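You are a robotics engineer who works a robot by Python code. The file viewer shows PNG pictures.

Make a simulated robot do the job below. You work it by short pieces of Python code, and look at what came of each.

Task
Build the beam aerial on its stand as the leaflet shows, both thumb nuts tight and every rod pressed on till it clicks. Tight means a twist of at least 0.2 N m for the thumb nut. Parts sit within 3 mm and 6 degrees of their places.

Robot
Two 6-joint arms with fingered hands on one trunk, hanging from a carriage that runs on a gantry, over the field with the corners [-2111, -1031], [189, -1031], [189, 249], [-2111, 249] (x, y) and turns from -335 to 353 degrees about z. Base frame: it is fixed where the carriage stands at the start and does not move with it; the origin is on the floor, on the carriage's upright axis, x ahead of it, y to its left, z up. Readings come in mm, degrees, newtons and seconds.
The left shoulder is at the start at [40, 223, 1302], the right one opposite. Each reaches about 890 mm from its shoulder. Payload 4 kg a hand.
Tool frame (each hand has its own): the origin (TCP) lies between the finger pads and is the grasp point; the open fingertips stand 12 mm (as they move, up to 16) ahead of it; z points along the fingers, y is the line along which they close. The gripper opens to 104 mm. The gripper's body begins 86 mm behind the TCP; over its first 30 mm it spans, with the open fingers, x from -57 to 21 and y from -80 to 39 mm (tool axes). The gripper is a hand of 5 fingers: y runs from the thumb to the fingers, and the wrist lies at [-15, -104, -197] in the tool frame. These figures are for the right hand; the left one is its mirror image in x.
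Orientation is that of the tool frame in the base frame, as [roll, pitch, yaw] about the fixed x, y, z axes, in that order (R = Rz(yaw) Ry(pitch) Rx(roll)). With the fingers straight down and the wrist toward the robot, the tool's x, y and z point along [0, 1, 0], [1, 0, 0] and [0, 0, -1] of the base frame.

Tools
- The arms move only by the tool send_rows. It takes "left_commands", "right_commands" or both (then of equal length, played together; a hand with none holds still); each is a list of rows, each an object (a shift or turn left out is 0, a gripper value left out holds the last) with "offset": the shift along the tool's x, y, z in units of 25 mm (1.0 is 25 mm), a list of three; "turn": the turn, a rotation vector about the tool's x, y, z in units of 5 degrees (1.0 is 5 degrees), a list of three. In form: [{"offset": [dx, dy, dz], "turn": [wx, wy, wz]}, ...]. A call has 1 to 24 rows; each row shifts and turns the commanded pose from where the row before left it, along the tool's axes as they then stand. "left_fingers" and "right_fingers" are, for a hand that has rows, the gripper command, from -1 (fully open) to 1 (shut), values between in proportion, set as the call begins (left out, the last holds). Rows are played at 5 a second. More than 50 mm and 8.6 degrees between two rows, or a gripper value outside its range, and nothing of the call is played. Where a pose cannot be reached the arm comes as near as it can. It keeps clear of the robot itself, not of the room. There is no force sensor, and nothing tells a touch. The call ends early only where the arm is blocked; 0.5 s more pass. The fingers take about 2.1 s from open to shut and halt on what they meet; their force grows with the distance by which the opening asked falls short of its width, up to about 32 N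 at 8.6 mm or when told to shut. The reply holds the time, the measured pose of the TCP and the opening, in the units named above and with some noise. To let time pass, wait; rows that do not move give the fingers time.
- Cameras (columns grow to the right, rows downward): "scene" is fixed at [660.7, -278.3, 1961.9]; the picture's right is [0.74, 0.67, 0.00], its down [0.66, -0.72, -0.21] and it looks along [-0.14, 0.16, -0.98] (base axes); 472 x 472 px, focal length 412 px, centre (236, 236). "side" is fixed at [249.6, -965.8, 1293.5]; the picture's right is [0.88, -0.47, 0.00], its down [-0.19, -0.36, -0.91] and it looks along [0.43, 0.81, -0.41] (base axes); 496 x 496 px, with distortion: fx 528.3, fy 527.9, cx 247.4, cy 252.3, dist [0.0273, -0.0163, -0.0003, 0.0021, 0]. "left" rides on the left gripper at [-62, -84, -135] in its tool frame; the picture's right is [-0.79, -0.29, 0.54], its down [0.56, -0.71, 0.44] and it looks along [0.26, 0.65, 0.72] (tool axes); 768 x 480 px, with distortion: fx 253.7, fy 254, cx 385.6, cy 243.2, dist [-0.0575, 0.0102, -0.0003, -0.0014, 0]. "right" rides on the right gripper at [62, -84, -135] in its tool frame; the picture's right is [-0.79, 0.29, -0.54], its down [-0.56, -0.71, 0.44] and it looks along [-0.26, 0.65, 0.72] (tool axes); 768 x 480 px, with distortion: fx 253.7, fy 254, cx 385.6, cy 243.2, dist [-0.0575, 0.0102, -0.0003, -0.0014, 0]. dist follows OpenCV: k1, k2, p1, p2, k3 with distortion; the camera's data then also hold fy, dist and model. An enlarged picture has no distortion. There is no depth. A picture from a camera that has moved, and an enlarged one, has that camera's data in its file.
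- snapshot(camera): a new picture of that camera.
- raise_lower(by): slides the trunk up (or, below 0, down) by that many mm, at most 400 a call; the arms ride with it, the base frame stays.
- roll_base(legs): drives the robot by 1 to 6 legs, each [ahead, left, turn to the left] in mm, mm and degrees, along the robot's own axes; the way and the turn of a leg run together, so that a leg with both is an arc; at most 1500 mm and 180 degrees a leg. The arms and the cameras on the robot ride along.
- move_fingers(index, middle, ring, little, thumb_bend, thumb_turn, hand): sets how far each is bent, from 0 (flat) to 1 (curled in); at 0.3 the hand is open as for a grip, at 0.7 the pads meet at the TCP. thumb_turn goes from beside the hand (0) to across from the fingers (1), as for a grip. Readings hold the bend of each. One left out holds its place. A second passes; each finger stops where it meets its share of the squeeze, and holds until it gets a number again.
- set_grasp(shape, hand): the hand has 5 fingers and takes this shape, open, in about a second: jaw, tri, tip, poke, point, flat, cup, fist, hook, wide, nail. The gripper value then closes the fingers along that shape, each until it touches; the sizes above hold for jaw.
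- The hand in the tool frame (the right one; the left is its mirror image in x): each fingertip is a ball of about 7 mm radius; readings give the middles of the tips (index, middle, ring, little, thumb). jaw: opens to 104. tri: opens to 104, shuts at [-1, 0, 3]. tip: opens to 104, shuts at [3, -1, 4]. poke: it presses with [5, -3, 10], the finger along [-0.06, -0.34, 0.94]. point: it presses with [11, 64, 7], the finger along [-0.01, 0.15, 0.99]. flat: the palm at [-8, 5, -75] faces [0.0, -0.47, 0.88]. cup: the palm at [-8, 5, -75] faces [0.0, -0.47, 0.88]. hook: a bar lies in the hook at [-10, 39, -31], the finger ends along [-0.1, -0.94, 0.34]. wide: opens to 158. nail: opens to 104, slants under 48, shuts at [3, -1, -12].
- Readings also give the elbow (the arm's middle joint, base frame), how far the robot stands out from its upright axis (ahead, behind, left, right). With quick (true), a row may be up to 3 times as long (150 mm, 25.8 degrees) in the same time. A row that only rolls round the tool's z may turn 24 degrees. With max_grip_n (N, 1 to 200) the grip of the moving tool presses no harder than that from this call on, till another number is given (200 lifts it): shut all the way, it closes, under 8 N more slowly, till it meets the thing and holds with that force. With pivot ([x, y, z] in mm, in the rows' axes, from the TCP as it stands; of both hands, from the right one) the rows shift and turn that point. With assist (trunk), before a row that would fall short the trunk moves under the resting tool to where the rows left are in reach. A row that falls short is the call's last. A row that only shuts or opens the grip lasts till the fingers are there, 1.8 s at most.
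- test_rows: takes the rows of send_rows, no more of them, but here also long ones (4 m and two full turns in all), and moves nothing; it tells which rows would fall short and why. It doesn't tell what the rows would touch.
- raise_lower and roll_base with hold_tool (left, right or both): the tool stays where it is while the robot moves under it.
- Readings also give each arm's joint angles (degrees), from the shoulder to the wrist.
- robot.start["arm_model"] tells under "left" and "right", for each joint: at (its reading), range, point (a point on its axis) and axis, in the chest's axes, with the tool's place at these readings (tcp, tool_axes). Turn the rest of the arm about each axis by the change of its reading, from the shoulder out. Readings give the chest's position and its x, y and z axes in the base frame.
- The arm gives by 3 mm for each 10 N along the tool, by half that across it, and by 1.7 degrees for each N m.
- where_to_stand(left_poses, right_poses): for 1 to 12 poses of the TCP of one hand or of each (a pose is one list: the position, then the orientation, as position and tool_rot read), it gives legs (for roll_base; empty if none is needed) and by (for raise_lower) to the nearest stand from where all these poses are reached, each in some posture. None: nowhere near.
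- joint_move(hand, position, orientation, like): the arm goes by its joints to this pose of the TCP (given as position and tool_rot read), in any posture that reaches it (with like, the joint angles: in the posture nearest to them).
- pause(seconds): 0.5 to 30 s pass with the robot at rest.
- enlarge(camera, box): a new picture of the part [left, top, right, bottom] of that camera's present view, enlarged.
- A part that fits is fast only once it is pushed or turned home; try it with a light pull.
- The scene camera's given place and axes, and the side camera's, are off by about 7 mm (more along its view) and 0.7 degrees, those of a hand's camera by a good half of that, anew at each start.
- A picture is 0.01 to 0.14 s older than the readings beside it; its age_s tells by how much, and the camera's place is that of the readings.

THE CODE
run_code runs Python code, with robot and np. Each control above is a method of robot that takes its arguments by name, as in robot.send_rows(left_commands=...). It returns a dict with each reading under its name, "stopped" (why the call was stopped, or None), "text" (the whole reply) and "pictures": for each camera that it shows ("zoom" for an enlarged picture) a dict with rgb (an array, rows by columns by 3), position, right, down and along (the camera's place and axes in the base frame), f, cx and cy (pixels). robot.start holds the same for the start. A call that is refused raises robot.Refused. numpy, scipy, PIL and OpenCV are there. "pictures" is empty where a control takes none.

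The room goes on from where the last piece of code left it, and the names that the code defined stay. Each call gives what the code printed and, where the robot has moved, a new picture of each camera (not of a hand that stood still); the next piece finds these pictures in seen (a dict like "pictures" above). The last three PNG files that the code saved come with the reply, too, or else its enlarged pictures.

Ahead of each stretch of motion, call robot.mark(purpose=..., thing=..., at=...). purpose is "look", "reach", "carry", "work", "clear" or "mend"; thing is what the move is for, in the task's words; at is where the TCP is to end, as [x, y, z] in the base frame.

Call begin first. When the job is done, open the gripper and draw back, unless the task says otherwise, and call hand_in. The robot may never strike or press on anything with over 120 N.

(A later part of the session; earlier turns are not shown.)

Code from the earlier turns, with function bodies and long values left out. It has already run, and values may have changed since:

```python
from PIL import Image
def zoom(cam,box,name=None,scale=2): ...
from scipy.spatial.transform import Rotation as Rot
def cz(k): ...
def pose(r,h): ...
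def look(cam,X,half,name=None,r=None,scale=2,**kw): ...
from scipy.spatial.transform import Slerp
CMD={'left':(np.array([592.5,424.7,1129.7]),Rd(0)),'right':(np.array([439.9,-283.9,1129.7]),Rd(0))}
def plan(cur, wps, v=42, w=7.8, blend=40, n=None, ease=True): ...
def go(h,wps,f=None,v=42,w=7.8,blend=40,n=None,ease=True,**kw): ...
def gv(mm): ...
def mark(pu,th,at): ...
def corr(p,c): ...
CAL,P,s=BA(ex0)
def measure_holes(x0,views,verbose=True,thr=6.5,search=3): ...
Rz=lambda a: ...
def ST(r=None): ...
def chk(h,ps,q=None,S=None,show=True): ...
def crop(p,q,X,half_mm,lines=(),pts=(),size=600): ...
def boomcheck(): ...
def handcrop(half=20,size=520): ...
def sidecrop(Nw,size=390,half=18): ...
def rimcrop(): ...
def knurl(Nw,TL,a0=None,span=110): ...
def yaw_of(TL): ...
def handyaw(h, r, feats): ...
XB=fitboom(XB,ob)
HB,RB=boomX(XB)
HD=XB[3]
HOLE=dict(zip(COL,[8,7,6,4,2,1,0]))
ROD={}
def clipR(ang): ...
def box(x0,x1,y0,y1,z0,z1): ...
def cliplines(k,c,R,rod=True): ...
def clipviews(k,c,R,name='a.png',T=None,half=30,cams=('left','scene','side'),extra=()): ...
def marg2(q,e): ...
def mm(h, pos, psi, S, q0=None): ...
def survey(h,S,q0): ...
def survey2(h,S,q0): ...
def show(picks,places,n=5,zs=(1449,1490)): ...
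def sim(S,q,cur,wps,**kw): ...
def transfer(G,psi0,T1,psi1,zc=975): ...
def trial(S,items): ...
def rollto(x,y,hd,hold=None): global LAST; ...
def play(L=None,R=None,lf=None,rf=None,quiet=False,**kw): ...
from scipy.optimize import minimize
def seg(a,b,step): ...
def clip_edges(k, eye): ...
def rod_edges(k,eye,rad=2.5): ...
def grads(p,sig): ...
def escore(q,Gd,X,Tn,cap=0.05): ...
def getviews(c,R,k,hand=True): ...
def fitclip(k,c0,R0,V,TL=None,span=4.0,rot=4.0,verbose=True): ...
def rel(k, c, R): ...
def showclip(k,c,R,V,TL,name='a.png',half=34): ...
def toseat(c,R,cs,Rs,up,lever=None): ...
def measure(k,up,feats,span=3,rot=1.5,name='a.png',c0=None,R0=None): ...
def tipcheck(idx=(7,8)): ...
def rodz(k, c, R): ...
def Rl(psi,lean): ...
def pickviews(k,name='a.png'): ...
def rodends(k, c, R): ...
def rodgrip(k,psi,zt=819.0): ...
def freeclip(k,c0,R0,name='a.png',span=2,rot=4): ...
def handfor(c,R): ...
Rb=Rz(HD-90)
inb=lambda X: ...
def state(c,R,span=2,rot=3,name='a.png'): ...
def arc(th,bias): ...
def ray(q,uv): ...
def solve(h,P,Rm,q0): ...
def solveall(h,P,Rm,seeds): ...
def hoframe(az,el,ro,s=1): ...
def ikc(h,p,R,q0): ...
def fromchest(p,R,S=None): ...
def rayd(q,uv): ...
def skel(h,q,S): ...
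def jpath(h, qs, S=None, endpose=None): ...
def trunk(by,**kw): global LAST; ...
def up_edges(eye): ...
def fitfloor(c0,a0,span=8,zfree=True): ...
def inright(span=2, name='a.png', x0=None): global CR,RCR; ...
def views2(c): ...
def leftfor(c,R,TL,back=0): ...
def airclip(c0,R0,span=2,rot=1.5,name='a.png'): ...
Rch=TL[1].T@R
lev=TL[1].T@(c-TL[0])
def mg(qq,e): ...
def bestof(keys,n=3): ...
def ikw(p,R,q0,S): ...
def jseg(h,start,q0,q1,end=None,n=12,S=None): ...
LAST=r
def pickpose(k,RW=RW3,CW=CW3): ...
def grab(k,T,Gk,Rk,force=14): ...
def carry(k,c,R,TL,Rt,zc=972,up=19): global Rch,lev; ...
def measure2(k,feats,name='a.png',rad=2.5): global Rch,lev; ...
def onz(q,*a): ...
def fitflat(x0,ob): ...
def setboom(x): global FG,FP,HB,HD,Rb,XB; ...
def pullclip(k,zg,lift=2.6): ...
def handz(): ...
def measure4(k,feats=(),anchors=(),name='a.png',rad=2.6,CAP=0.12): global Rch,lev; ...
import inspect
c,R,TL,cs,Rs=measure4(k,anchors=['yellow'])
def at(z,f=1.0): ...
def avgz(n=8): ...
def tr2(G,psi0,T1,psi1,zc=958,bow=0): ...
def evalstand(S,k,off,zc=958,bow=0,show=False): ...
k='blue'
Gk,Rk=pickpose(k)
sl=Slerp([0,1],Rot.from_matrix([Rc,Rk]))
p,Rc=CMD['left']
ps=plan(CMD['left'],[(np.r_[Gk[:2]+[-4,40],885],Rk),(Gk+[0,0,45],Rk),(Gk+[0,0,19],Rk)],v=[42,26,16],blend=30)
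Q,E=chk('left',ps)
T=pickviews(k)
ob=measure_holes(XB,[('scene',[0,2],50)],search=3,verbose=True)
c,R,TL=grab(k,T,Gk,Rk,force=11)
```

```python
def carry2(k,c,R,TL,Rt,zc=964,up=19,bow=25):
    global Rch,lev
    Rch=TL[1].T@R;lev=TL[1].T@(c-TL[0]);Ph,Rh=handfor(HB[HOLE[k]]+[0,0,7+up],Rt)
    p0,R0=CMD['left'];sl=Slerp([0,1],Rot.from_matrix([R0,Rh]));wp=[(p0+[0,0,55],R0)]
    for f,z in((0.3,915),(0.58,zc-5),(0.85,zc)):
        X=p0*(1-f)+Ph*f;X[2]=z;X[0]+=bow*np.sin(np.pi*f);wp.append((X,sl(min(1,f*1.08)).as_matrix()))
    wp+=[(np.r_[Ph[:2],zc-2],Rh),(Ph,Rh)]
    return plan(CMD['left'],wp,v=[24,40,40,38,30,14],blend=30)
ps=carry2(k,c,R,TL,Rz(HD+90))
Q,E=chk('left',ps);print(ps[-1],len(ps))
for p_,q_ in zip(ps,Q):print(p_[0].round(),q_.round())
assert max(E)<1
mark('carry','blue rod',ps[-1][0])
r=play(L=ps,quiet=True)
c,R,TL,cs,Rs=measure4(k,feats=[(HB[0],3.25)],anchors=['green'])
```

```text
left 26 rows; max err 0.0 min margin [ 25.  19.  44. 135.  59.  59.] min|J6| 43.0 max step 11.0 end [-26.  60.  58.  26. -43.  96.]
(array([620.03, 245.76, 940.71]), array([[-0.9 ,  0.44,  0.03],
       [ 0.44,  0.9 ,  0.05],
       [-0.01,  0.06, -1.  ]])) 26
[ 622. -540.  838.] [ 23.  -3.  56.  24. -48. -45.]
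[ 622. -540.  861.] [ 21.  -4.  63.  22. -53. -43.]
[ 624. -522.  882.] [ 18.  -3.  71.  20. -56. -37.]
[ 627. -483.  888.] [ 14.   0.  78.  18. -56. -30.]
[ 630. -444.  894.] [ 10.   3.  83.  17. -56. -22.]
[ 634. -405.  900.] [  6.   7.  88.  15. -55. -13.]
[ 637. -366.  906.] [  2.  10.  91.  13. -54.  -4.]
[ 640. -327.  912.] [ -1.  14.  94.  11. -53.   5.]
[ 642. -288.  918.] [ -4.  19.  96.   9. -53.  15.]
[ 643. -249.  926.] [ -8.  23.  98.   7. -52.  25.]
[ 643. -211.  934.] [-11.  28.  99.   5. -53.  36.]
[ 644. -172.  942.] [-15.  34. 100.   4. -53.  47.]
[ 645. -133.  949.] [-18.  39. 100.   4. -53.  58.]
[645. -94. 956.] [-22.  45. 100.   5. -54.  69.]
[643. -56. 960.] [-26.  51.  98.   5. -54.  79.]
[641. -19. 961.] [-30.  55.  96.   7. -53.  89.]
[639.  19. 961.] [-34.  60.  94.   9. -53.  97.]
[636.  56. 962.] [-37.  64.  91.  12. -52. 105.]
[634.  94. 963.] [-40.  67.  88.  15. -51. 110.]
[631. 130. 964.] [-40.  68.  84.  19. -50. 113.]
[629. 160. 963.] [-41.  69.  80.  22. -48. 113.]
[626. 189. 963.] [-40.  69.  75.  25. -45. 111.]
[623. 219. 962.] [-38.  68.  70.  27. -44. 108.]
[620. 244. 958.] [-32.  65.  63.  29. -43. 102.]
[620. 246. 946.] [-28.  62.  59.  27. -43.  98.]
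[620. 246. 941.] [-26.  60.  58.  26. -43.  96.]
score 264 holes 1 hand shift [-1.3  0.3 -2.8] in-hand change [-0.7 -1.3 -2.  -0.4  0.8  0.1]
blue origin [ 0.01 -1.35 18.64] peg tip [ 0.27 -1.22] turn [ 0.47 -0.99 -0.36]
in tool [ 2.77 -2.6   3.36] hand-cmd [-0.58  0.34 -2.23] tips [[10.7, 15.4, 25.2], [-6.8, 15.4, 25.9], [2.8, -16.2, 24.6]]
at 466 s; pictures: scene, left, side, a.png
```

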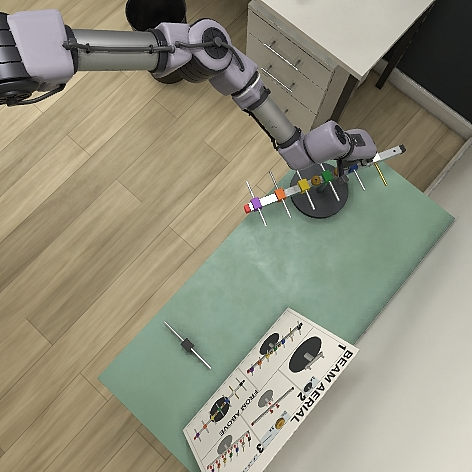

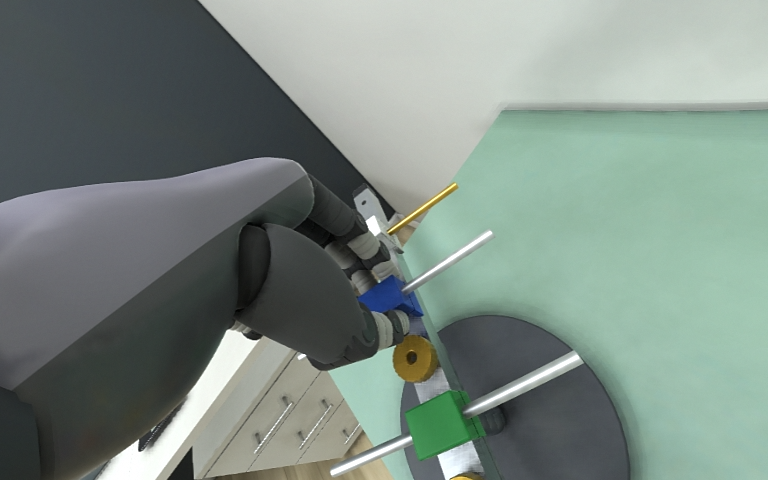

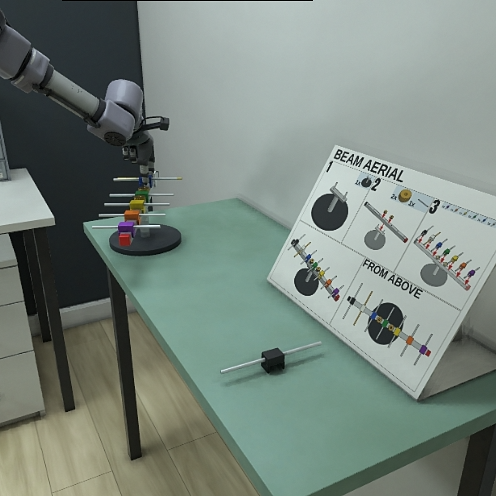

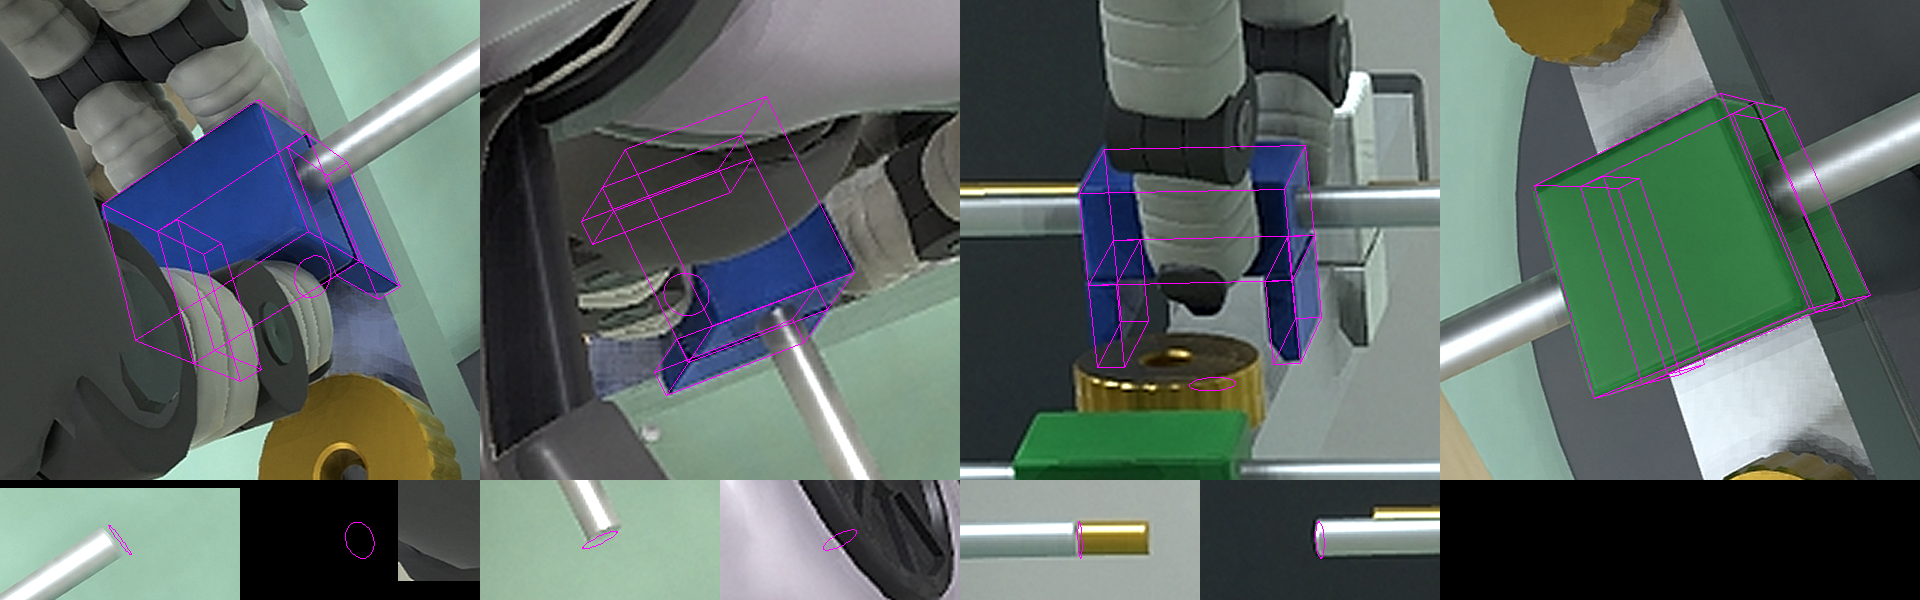

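```python
lev=np.array([3.47,-1.28,5.32])
c,R,TL,cs,Rs=measure4(k,anchors=['green'])
p=look('side',HB[3]+[0,0,8],24);q=corr(p,CAL['side'])
L_=[]
for z in(8,10,12):
    a=np.linspace(0,2*np.pi,40);L_.append(HB[3]+np.c_[12.5*np.cos(a),12.5*np.sin(a),np.full(40,z)])
Image.fromarray(crop(p,q,HB[3]+[0,0,12],24,L_,[],800)).save('b.png')
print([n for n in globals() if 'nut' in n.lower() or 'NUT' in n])
```

```text
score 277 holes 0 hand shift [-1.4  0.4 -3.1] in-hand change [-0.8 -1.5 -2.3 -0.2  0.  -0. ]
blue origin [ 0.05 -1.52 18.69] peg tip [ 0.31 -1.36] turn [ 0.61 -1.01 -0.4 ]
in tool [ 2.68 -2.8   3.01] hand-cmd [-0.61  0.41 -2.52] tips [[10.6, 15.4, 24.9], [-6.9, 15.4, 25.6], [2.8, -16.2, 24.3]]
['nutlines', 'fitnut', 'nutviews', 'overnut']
at 466 s; pictures: a.png, b.png
```

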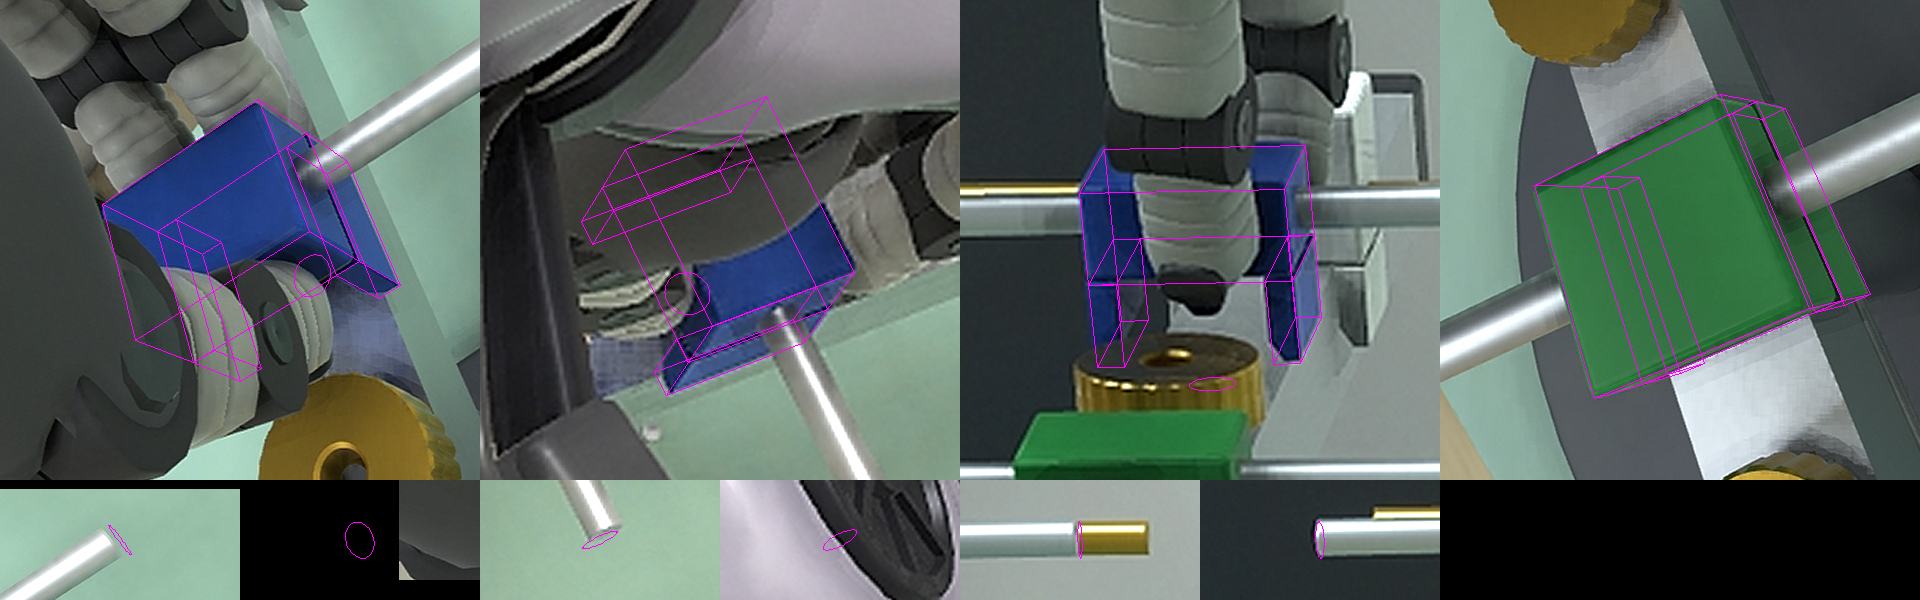

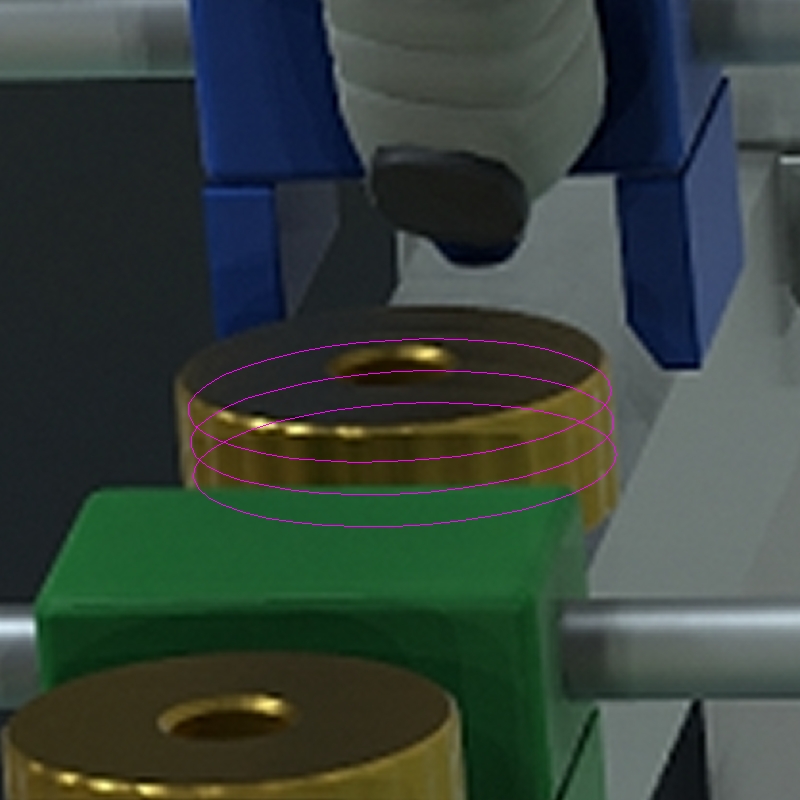

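```python
ps=[toseat(c,R,cs,Rs,u,lever=lev) for u in (17,14.5,12.5,11)]
mark('carry','blue rod',ps[-1][0])
r=play(L=ps,quiet=True)
c,R,TL,cs,Rs=measure4(k,anchors=['green'])
print(LAST['left_finger_gap'],LAST['left_bend'],rodends(k,cs+[0,0,10],Rs))
_=look('side',HB[2]+[0,0,16],26,'b.png')
```

```text
score 292 holes 0 hand shift [-0.7  0.3 -3.1] in-hand change [-0.1 -0.4 -0.7 -0.7 -0.7 -0.1]
blue origin [ 0.33  0.04 10.57] peg tip [0.06 0.19] turn [0.6  1.01 0.35]
in tool [ 2.61 -3.19  2.3 ] hand-cmd [-0.17  0.74 -3.66] tips [[10.6, 17.5, 15.6], [-6.9, 17.3, 16.7], [1.9, -15.4, 16.4]]
15.8 [0.65, 0.65, 1.0, 1.0, 0.62, 1.0] z 1.30 tilt 0.40 ends 0.77 1.83
at 467 s; pictures: scene, left, side, a.png, b.png
```

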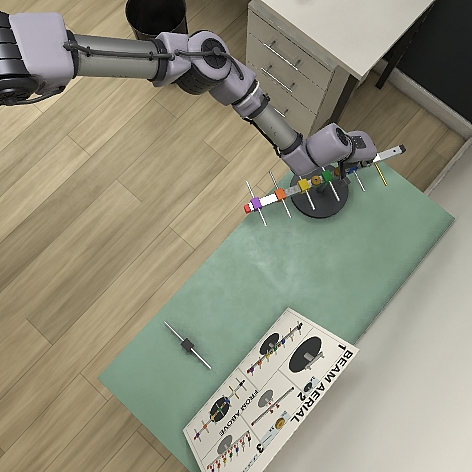

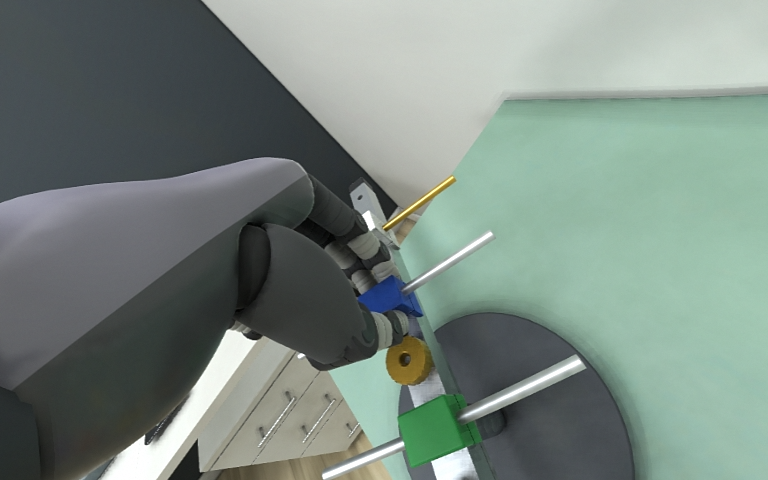

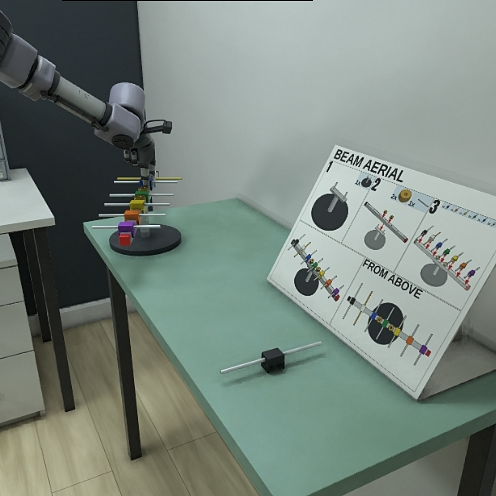

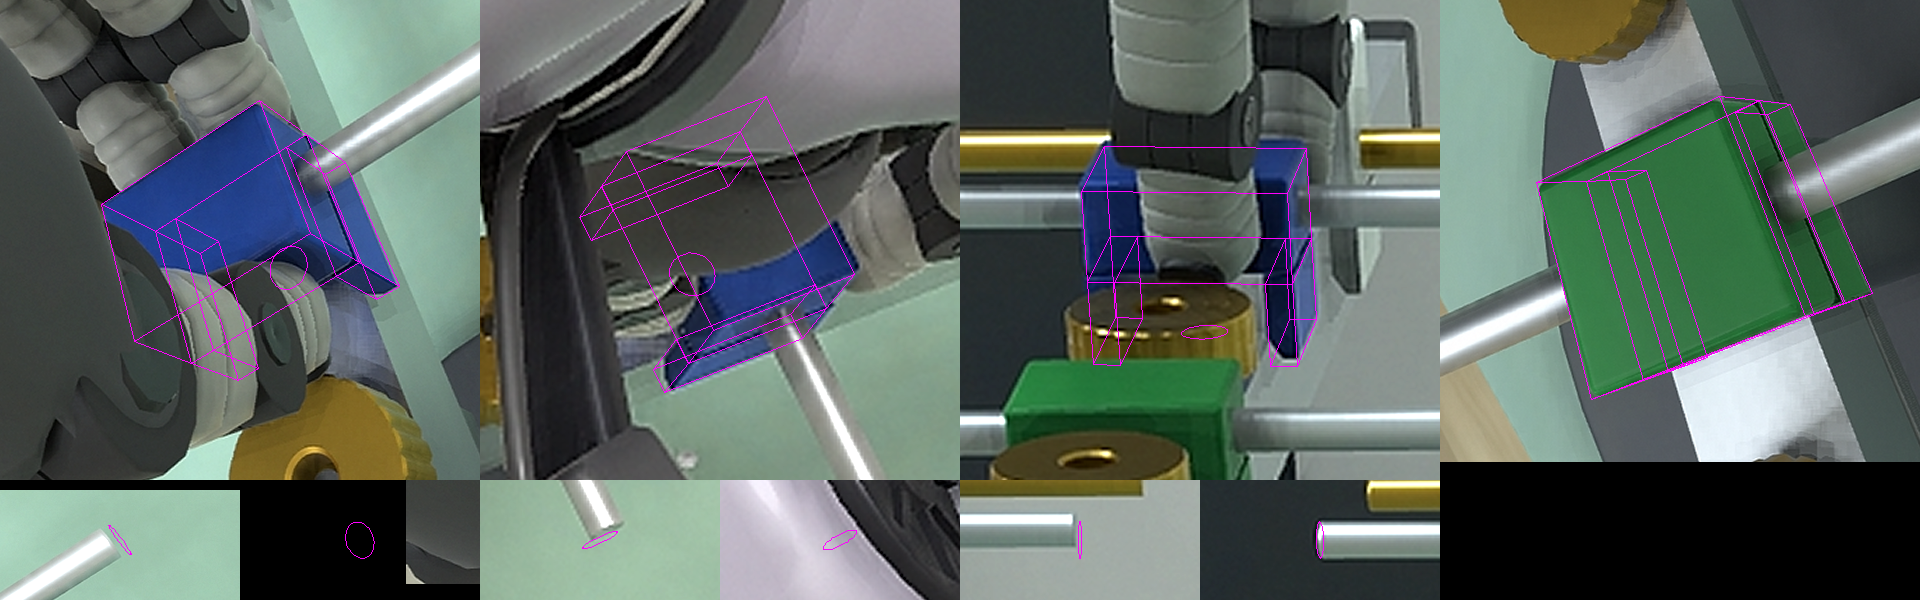

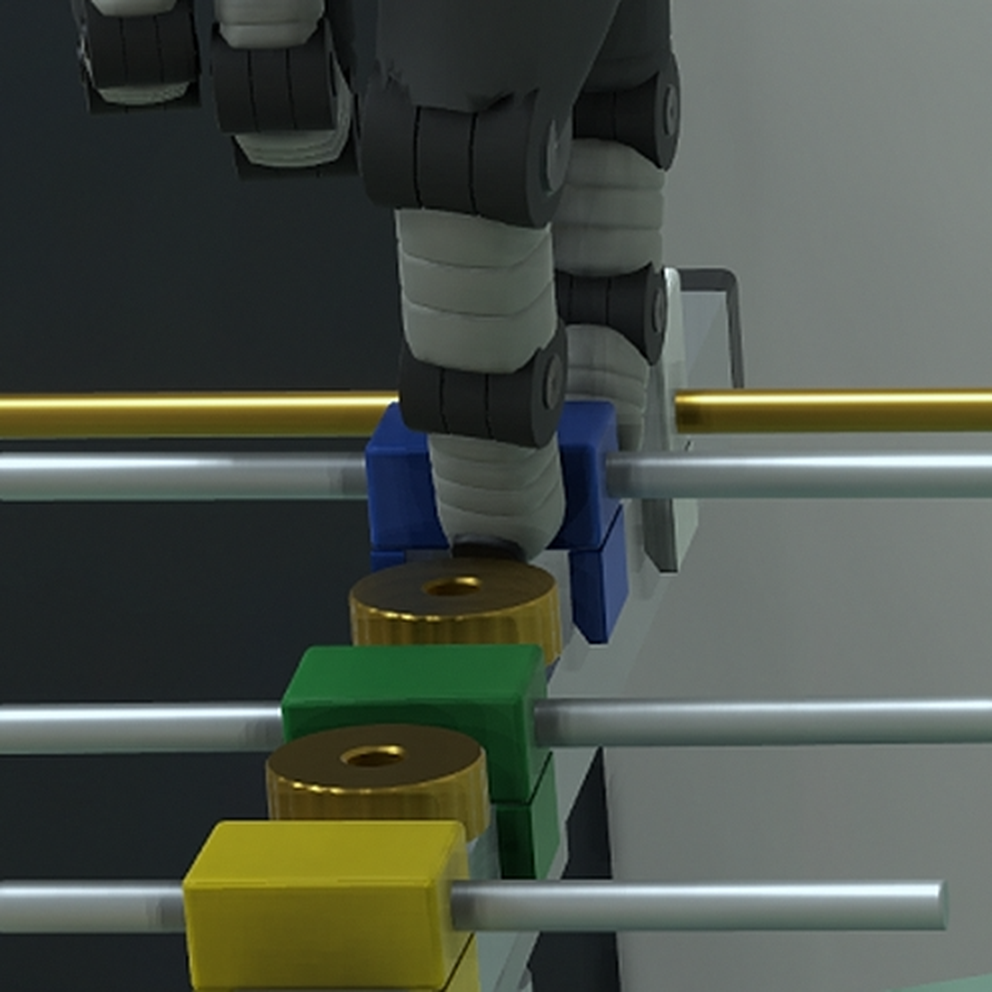

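```python
def fixedfit(k,c0,R0,name=None,useclip=True):
    M_=[];V=[]
    for cam,half in(('scene',42),('side',44)):
        p=look(cam,c0,half);q=corr(p,CAL[cam]);eye=R0.T@(q['position']-c0);s=q['f']/((c0-q['position'])@q['along'])
        Xc,Tc=clip_edges(k,eye);Xr,Tr=rod_edges(k,eye)
        X,Tn=(np.vstack([Xc,Xr]),np.vstack([Tc,Tr])) if useclip else (Xr,Tr)
        M_.append((q,X,Tn,[grads(p,max(0.9,0.45*s)),grads(p,max(0.7,0.2*s))]));V.append((p,q))
    def un(x):return c0+R0@x[:3],R0@Rot.from_rotvec(np.radians(x[3:6])).as_matrix()
    def sc(x,l):
        cc,RR=un(x);return sum(escore(q,G_[l],cc+X@RR.T,Tn@RR.T,cap=CAP) for q,X,Tn,G_ in M_)-0.5*(x[3]/2)**2
    g=np.arange(-2,2.1,0.5);D=[np.r_[a,b,z,0,t,w] for a in g[::2] for b in g for z in g for t in(-1,0,1) for w in(-1,0,1)];x=D[int(np.argmax([sc(d,0) for d in D]))]
    for l in(0,1,1):x=minimize(lambda y:-sc(y,l),x,method='Nelder-Mead',options=dict(initial_simplex=np.vstack([x,x+np.diag([.3,.3,.3,1,.3,.3])]),xatol=.01,fatol=.01,maxfev=500)).x
    cc,RR=un(x);print(k,round(sc(x,1)),'origin',(Rb.T@(cc-HB[HOLE[k]]-[0,0,7])).round(2),'turn',np.degrees(Rot.from_matrix(Rb.T@RR@(Rz(180) if (Rb.T@RR)[0,0]<0 else np.eye(3))).as_rotvec()).round(2))
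    if name:
        Lh=ROD[k][2]/2;ims=[]
        for p,q in V:
            for e in(-Lh,0,Lh):
                X=cc+RR@[e,0,0];ims.append(crop(p,q,X,24 if e==0 else 12,cliplines(k,cc,RR,rod=False) if e==0 else [X+np.c_[np.zeros(30),2.5*np.cos(np.linspace(0,6.3,30)),2.5*np.sin(np.linspace(0,6.3,30))]@RR.T],[],400))
        Image.fromarray(np.vstack([np.hstack(ims[:3]),np.hstack(ims[3:])])).save(name)
    return cc,RR
for uc in(True,False):
    cf,Rf=fixedfit('blue',cs+[0,0,11],Rs,'a.png' if uc else None,uc)
    _=fixedfit('green',HB[4]+[0,0,7],Rb,'b.png' if uc else None,uc)
    _=fixedfit('yellow',HB[6]+[0,0,7],Rb,None,uc)
```

```text
Traceback (most recent call last):
  File "code199", line 22, in <module>
    cf,Rf=fixedfit('blue',cs+[0,0,11],Rs,'a.png' if uc else None,uc)
          ~~~~~~~~^^^^^^^^^^^^^^^^^^^^^^^^^^^^^^^^^^^^^^^^^^^^^^^^^^
  File "code199", line 11, in fixedfit
    g=np.arange(-2,2.1,0.5);D=[np.r_[a,b,z,0,t,w] for a in g[::2] for b in g for z in g for t in(-1,0,1) for w in(-1,0,1)];x=D[int(np.argmax([sc(d,0) for d in D]))]
                                                                                                                                              ~~^^^^^
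  File "code199", line 10, in sc
    cc,RR=un(x);return sum(escore(q,G_[l],cc+X@RR.T,Tn@RR.T,cap=CAP) for q,X,Tn,G_ in M_)-0.5*(x[3]/2)**2
                       ~~~^^^^^^^^^^^^^^^^^^^^^^^^^^^^^^^^^^^^^^^^^^^^^^^^^^^^^^^^^^^^^^^
  File "code199", line 10, in <genexpr>
    cc,RR=un(x);return sum(escore(q,G_[l],cc+X@RR.T,Tn@RR.T,cap=CAP) for q,X,Tn,G_ in M_)-0.5*(x[3]/2)**2
                                                                ^^^
NameError: name 'CAP' is not defined
at 467 s; pictures: 1791_zoom.png, 1793_zoom.png
```

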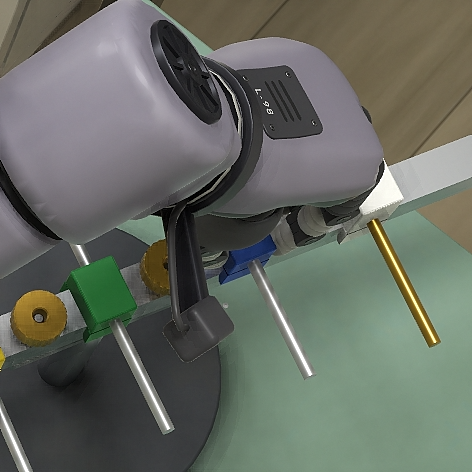

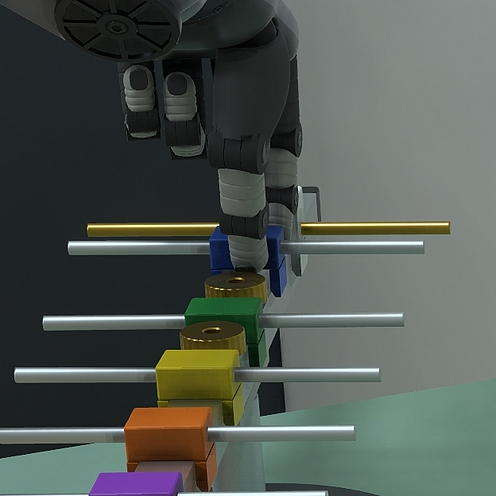

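```python
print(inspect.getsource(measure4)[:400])
CAP=0.15
for uc in(True,False):
    cf,Rf=fixedfit('blue',cs+[0,0,11],Rs,'a.png' if uc else None,uc)
    _=fixedfit('green',HB[4]+[0,0,7],Rb,'b.png' if uc else None,uc)
    _=fixedfit('yellow',HB[6]+[0,0,7],Rb,None,uc)
```

```text
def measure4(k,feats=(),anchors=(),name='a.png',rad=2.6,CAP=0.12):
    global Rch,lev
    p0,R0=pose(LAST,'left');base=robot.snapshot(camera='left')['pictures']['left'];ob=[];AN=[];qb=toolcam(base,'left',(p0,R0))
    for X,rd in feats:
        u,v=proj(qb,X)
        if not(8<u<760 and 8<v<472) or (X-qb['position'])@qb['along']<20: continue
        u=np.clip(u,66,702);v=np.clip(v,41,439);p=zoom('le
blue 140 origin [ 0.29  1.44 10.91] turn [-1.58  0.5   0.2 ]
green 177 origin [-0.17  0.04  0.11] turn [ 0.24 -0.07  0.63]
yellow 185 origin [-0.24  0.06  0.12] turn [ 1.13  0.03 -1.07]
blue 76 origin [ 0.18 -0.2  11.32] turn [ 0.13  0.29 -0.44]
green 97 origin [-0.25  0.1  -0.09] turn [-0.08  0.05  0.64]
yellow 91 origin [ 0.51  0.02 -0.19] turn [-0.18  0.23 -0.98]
at 467 s; pictures: a.png, b.png
```

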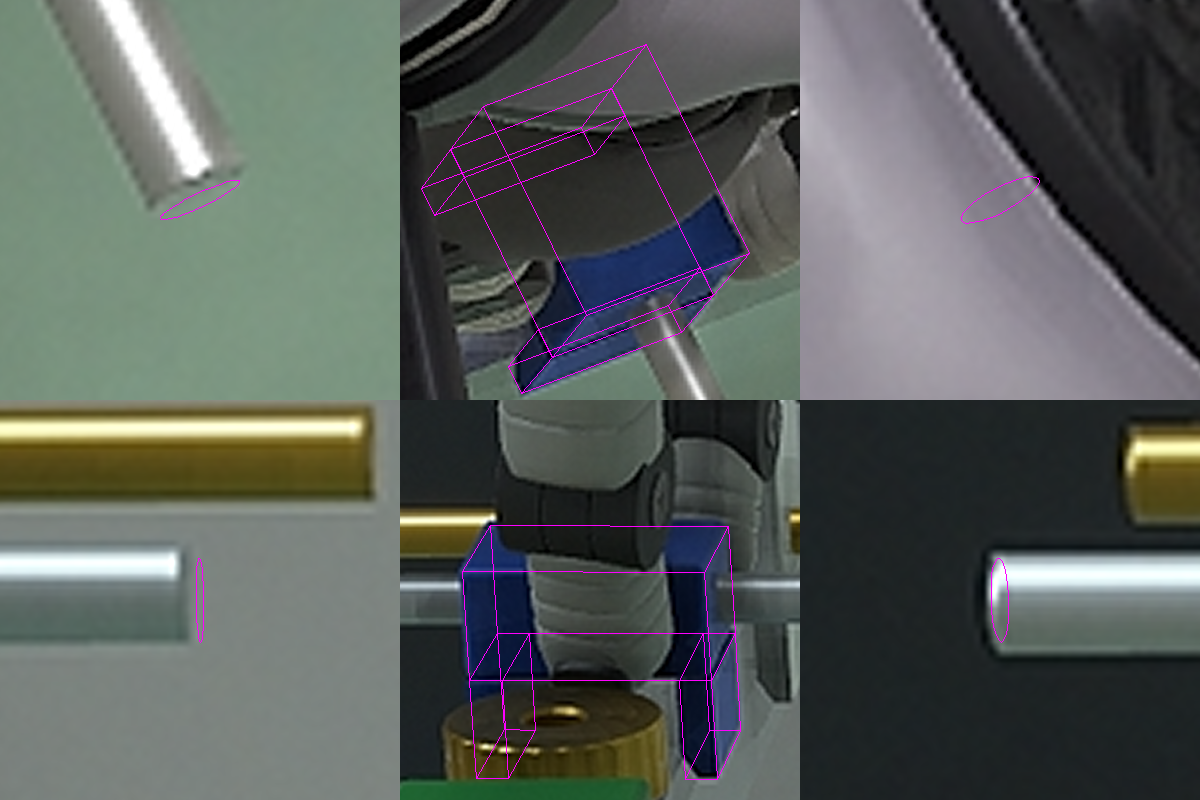

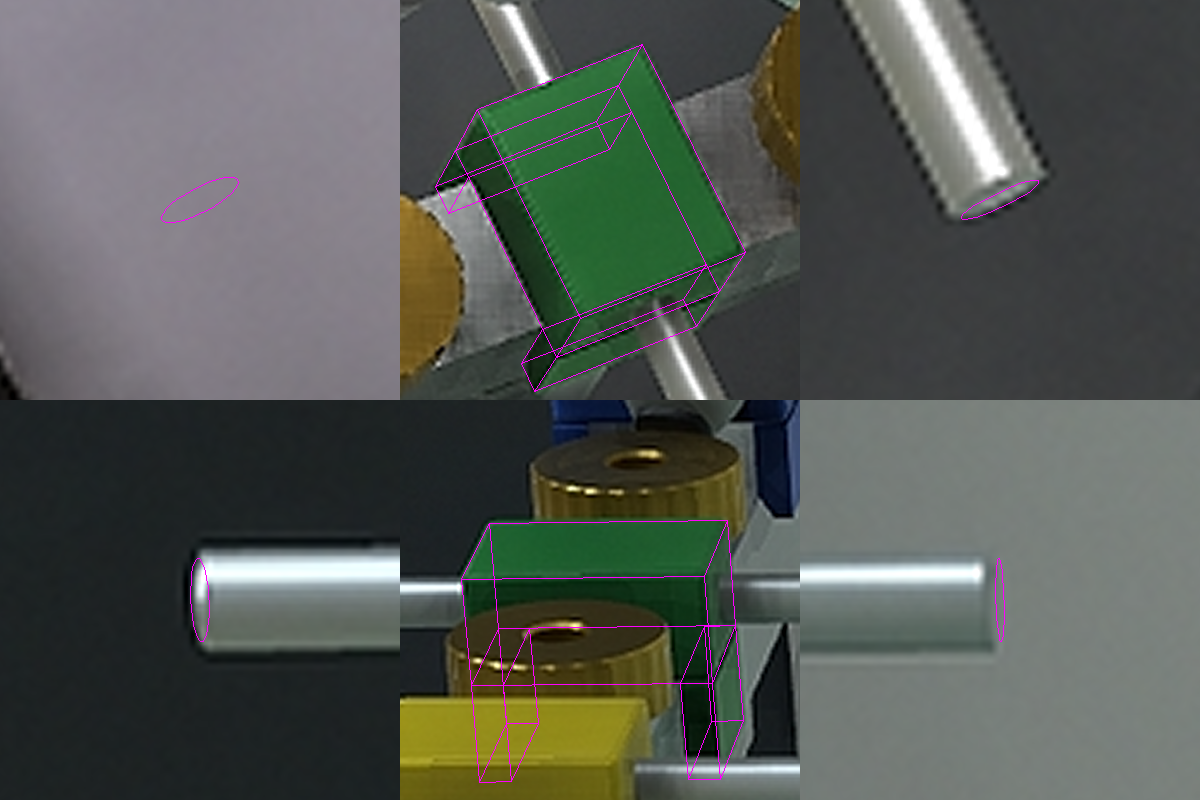

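```python
p,Rc=CMD['left']
P1=p+Rb@np.array([-0.25,-1.0,0.0])
mark('carry','blue rod',P1)
r=play(L=[(P1,Rc)]*3,lf=1,max_grip_n=2,quiet=True)
print(LAST['left_finger_gap'],LAST['left_bend'],LAST['left_fingertips'])
cf,Rf=fixedfit('blue',cs+[0,0,11],Rs,'a.png')
cf,Rf=fixedfit('blue',cs+[0,0,11],Rs)
_=look('side',HB[2]+[0,0,16],26,'b.png')
```

```text
17.1 [0.64, 0.64, 1.0, 1.0, 0.62, 1.0] [[-7.0, 15.8, 3.9], [9.4, 14.7, 3.6], [27.5, -5.9, -62.3], [41.8, -8.8, -67.4], [1.2, -18.7, 2.8]]
blue 135 origin [ 0.1  -0.25 11.52] turn [-1.19  1.03 -0.91]
blue 135 origin [ 0.12 -0.26 11.53] turn [-1.22  1.02 -0.92]
at 468 s; pictures: scene, side, a.png, b.png
```

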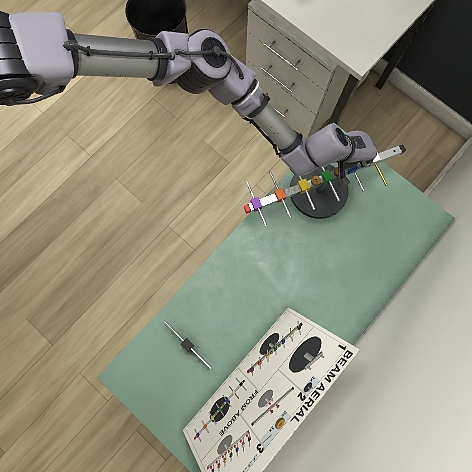

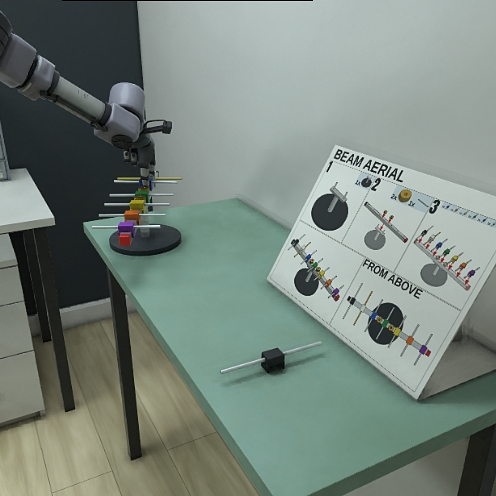

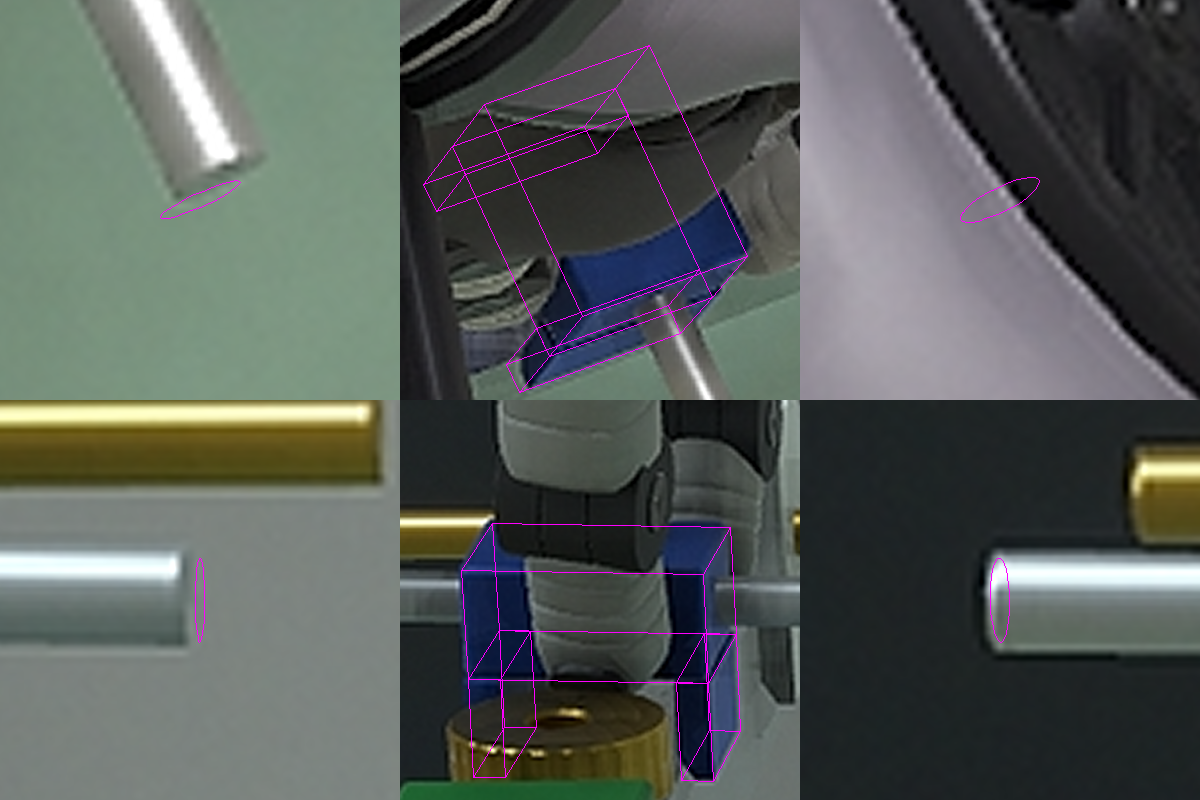

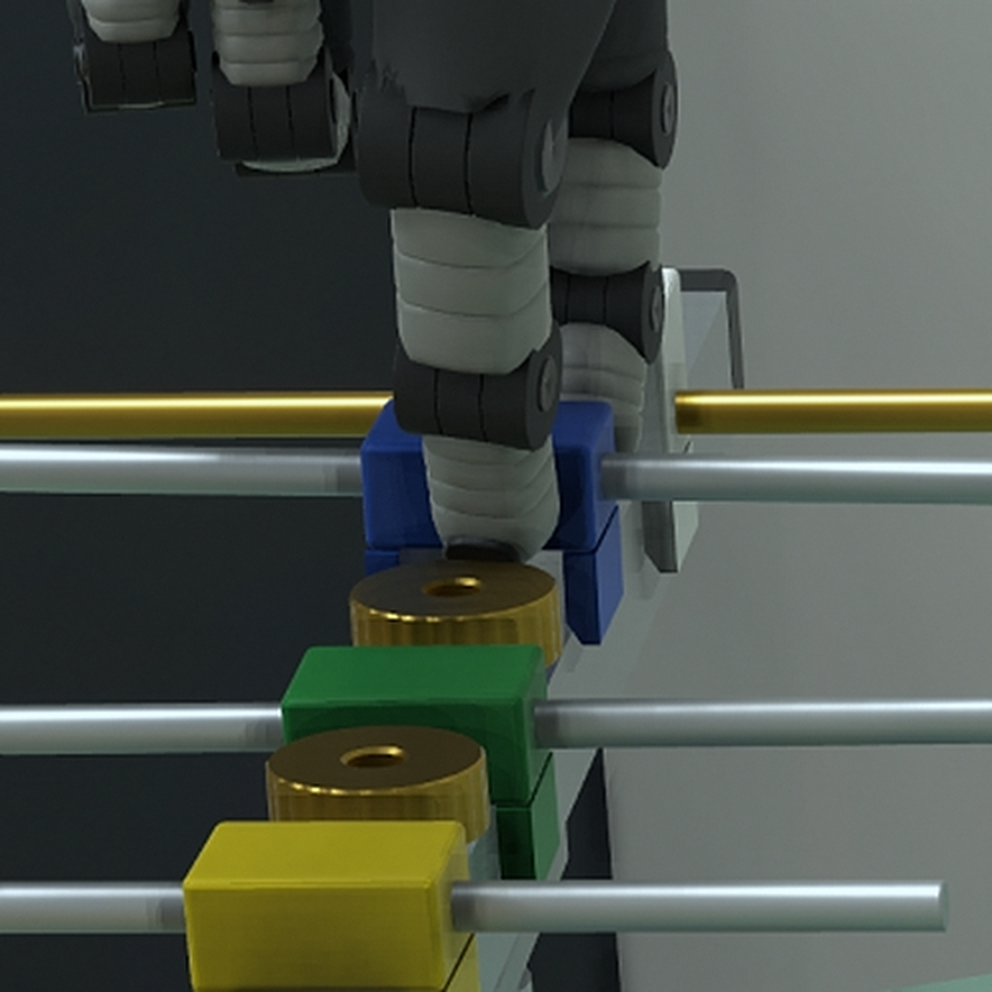

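```python
def fixedfit(k,c0,R0,name=None,vis=6,rad=2.9,pri=None):
    M_=[];V=[]
    for cam,half in(('scene',42),('side',44)):
        p=look(cam,c0,half);q=corr(p,CAL[cam]);eye=R0.T@(q['position']-c0);s=q['f']/((c0-q['position'])@q['along'])
        Xc,Tc=clip_edges(k,eye);Xr,Tr=rod_edges(k,eye,rad)
        if cam=='scene' and vis is not None:
            m=(Xc@R0.T@Rb)[:,0]>vis;Xc,Tc=np.tile(Xc[m],(2,1)),np.tile(Tc[m],(2,1));m=(Xr@R0.T@Rb)[:,0]>vis;Xr,Tr=Xr[m],Tr[m]
        M_.append((q,np.vstack([Xc,Xr]),np.vstack([Tc,Tr]),[grads(p,max(0.9,0.45*s)),grads(p,max(0.7,0.2*s))]));V.append((p,q))
    def un(x):return c0+R0@x[:3],R0@Rot.from_rotvec(np.radians(x[3:6])).as_matrix()
    def sc(x,l):
        cc,RR=un(x);return sum(escore(q,G_[l],cc+X@RR.T,Tn@RR.T,cap=0.12) for q,X,Tn,G_ in M_)-0.5*(x[3]/2)**2
    g=np.arange(-2,2.1,0.5);D=[np.r_[a,b,z,0,t,w] for a in g[::2] for b in g for z in g for t in(-1,0,1) for w in(-1,0,1)];S_=np.array([sc(d,0) for d in D]);res=[]
    for i in np.argsort(-S_)[:6]:
        x=D[i]
        for l in(0,1,1):x=minimize(lambda y:-sc(y,l),x,method='Nelder-Mead',options=dict(initial_simplex=np.vstack([x,x+np.diag([.3,.3,.3,1,.3,.3])]),xatol=.01,fatol=.01,maxfev=400)).x
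        res.append((sc(x,1),x))
    res.sort(key=lambda t:-t[0])
    for s_,x in res[2::-1]:
        cc,RR=un(x);print(k,round(s_,1),'origin',(Rb.T@(cc-HB[HOLE[k]]-[0,0,7])).round(2),'peg',(Rb.T@(cc+RR@[0,0,-15]-HB[HOLE[k]]))[:2].round(2),'turn',np.degrees(Rot.from_matrix(Rb.T@RR@(Rz(180) if (Rb.T@RR)[0,0]<0 else np.eye(3))).as_rotvec()).round(2))
    if name:
        Lh=ROD[k][2]/2;ims=[]
        for p,q in V:
            for e in(-Lh,0,Lh):
                X=cc+RR@[e,0,0];ims.append(crop(p,q,X,24 if e==0 else 12,cliplines(k,cc,RR,rod=False) if e==0 else [X+np.c_[np.zeros(30),rad*np.cos(np.linspace(0,6.3,30)),rad*np.sin(np.linspace(0,6.3,30))]@RR.T],[],400))
        Image.fromarray(np.vstack([np.hstack(ims[:3]),np.hstack(ims[3:])])).save(name)
    return cc,RR
cf,Rf=fixedfit('blue',cs+[0,0,11],Rs,'a.png')
_=fixedfit('green',HB[4]+[0,0,7],Rb)
```

```text
blue 191.4 origin [-0.18  1.19 11.06] peg [-0.48  0.94] turn [-0.95  1.15 -0.52]
blue 191.4 origin [-0.18  1.19 11.05] peg [-0.49  0.93] turn [-0.97  1.16 -0.5 ]
blue 191.4 origin [-0.18  1.19 11.05] peg [-0.49  0.93] turn [-0.97  1.16 -0.5 ]
green 199.5 origin [-0.2   0.05 -0.19] peg [-0.24  0.21] turn [0.59 0.13 0.76]
green 199.5 origin [-0.2   0.06 -0.19] peg [-0.24  0.21] turn [0.59 0.14 0.76]
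green 199.5 origin [-0.2   0.06 -0.19] peg [-0.24  0.21] turn [0.6  0.14 0.75]
at 468 s; pictures: a.png
```

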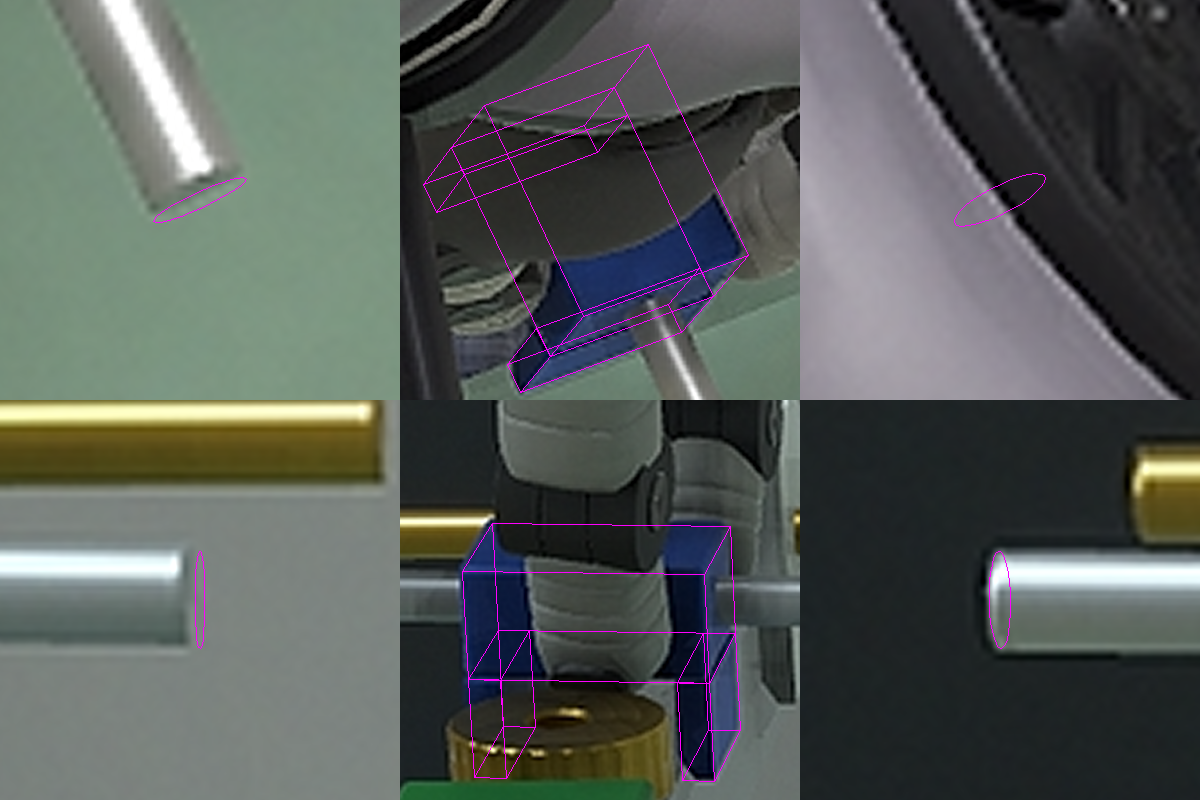

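```python
pz=zoom('left',[345,285,455,385]);Image.fromarray(pz['rgb']).resize((990,900)).save('a.png')
_=look('scene',HB[2]-17*Rb[:,1]+[0,0,15],16,'b.png')
T=pose(LAST,'left');print(T[0]-CMD['left'][0],LAST['left_position'])
```

```text
[ 0.65  1.71 -0.14] [620.7, 248.1, 932.8]
at 468 s; pictures: a.png, b.png
```

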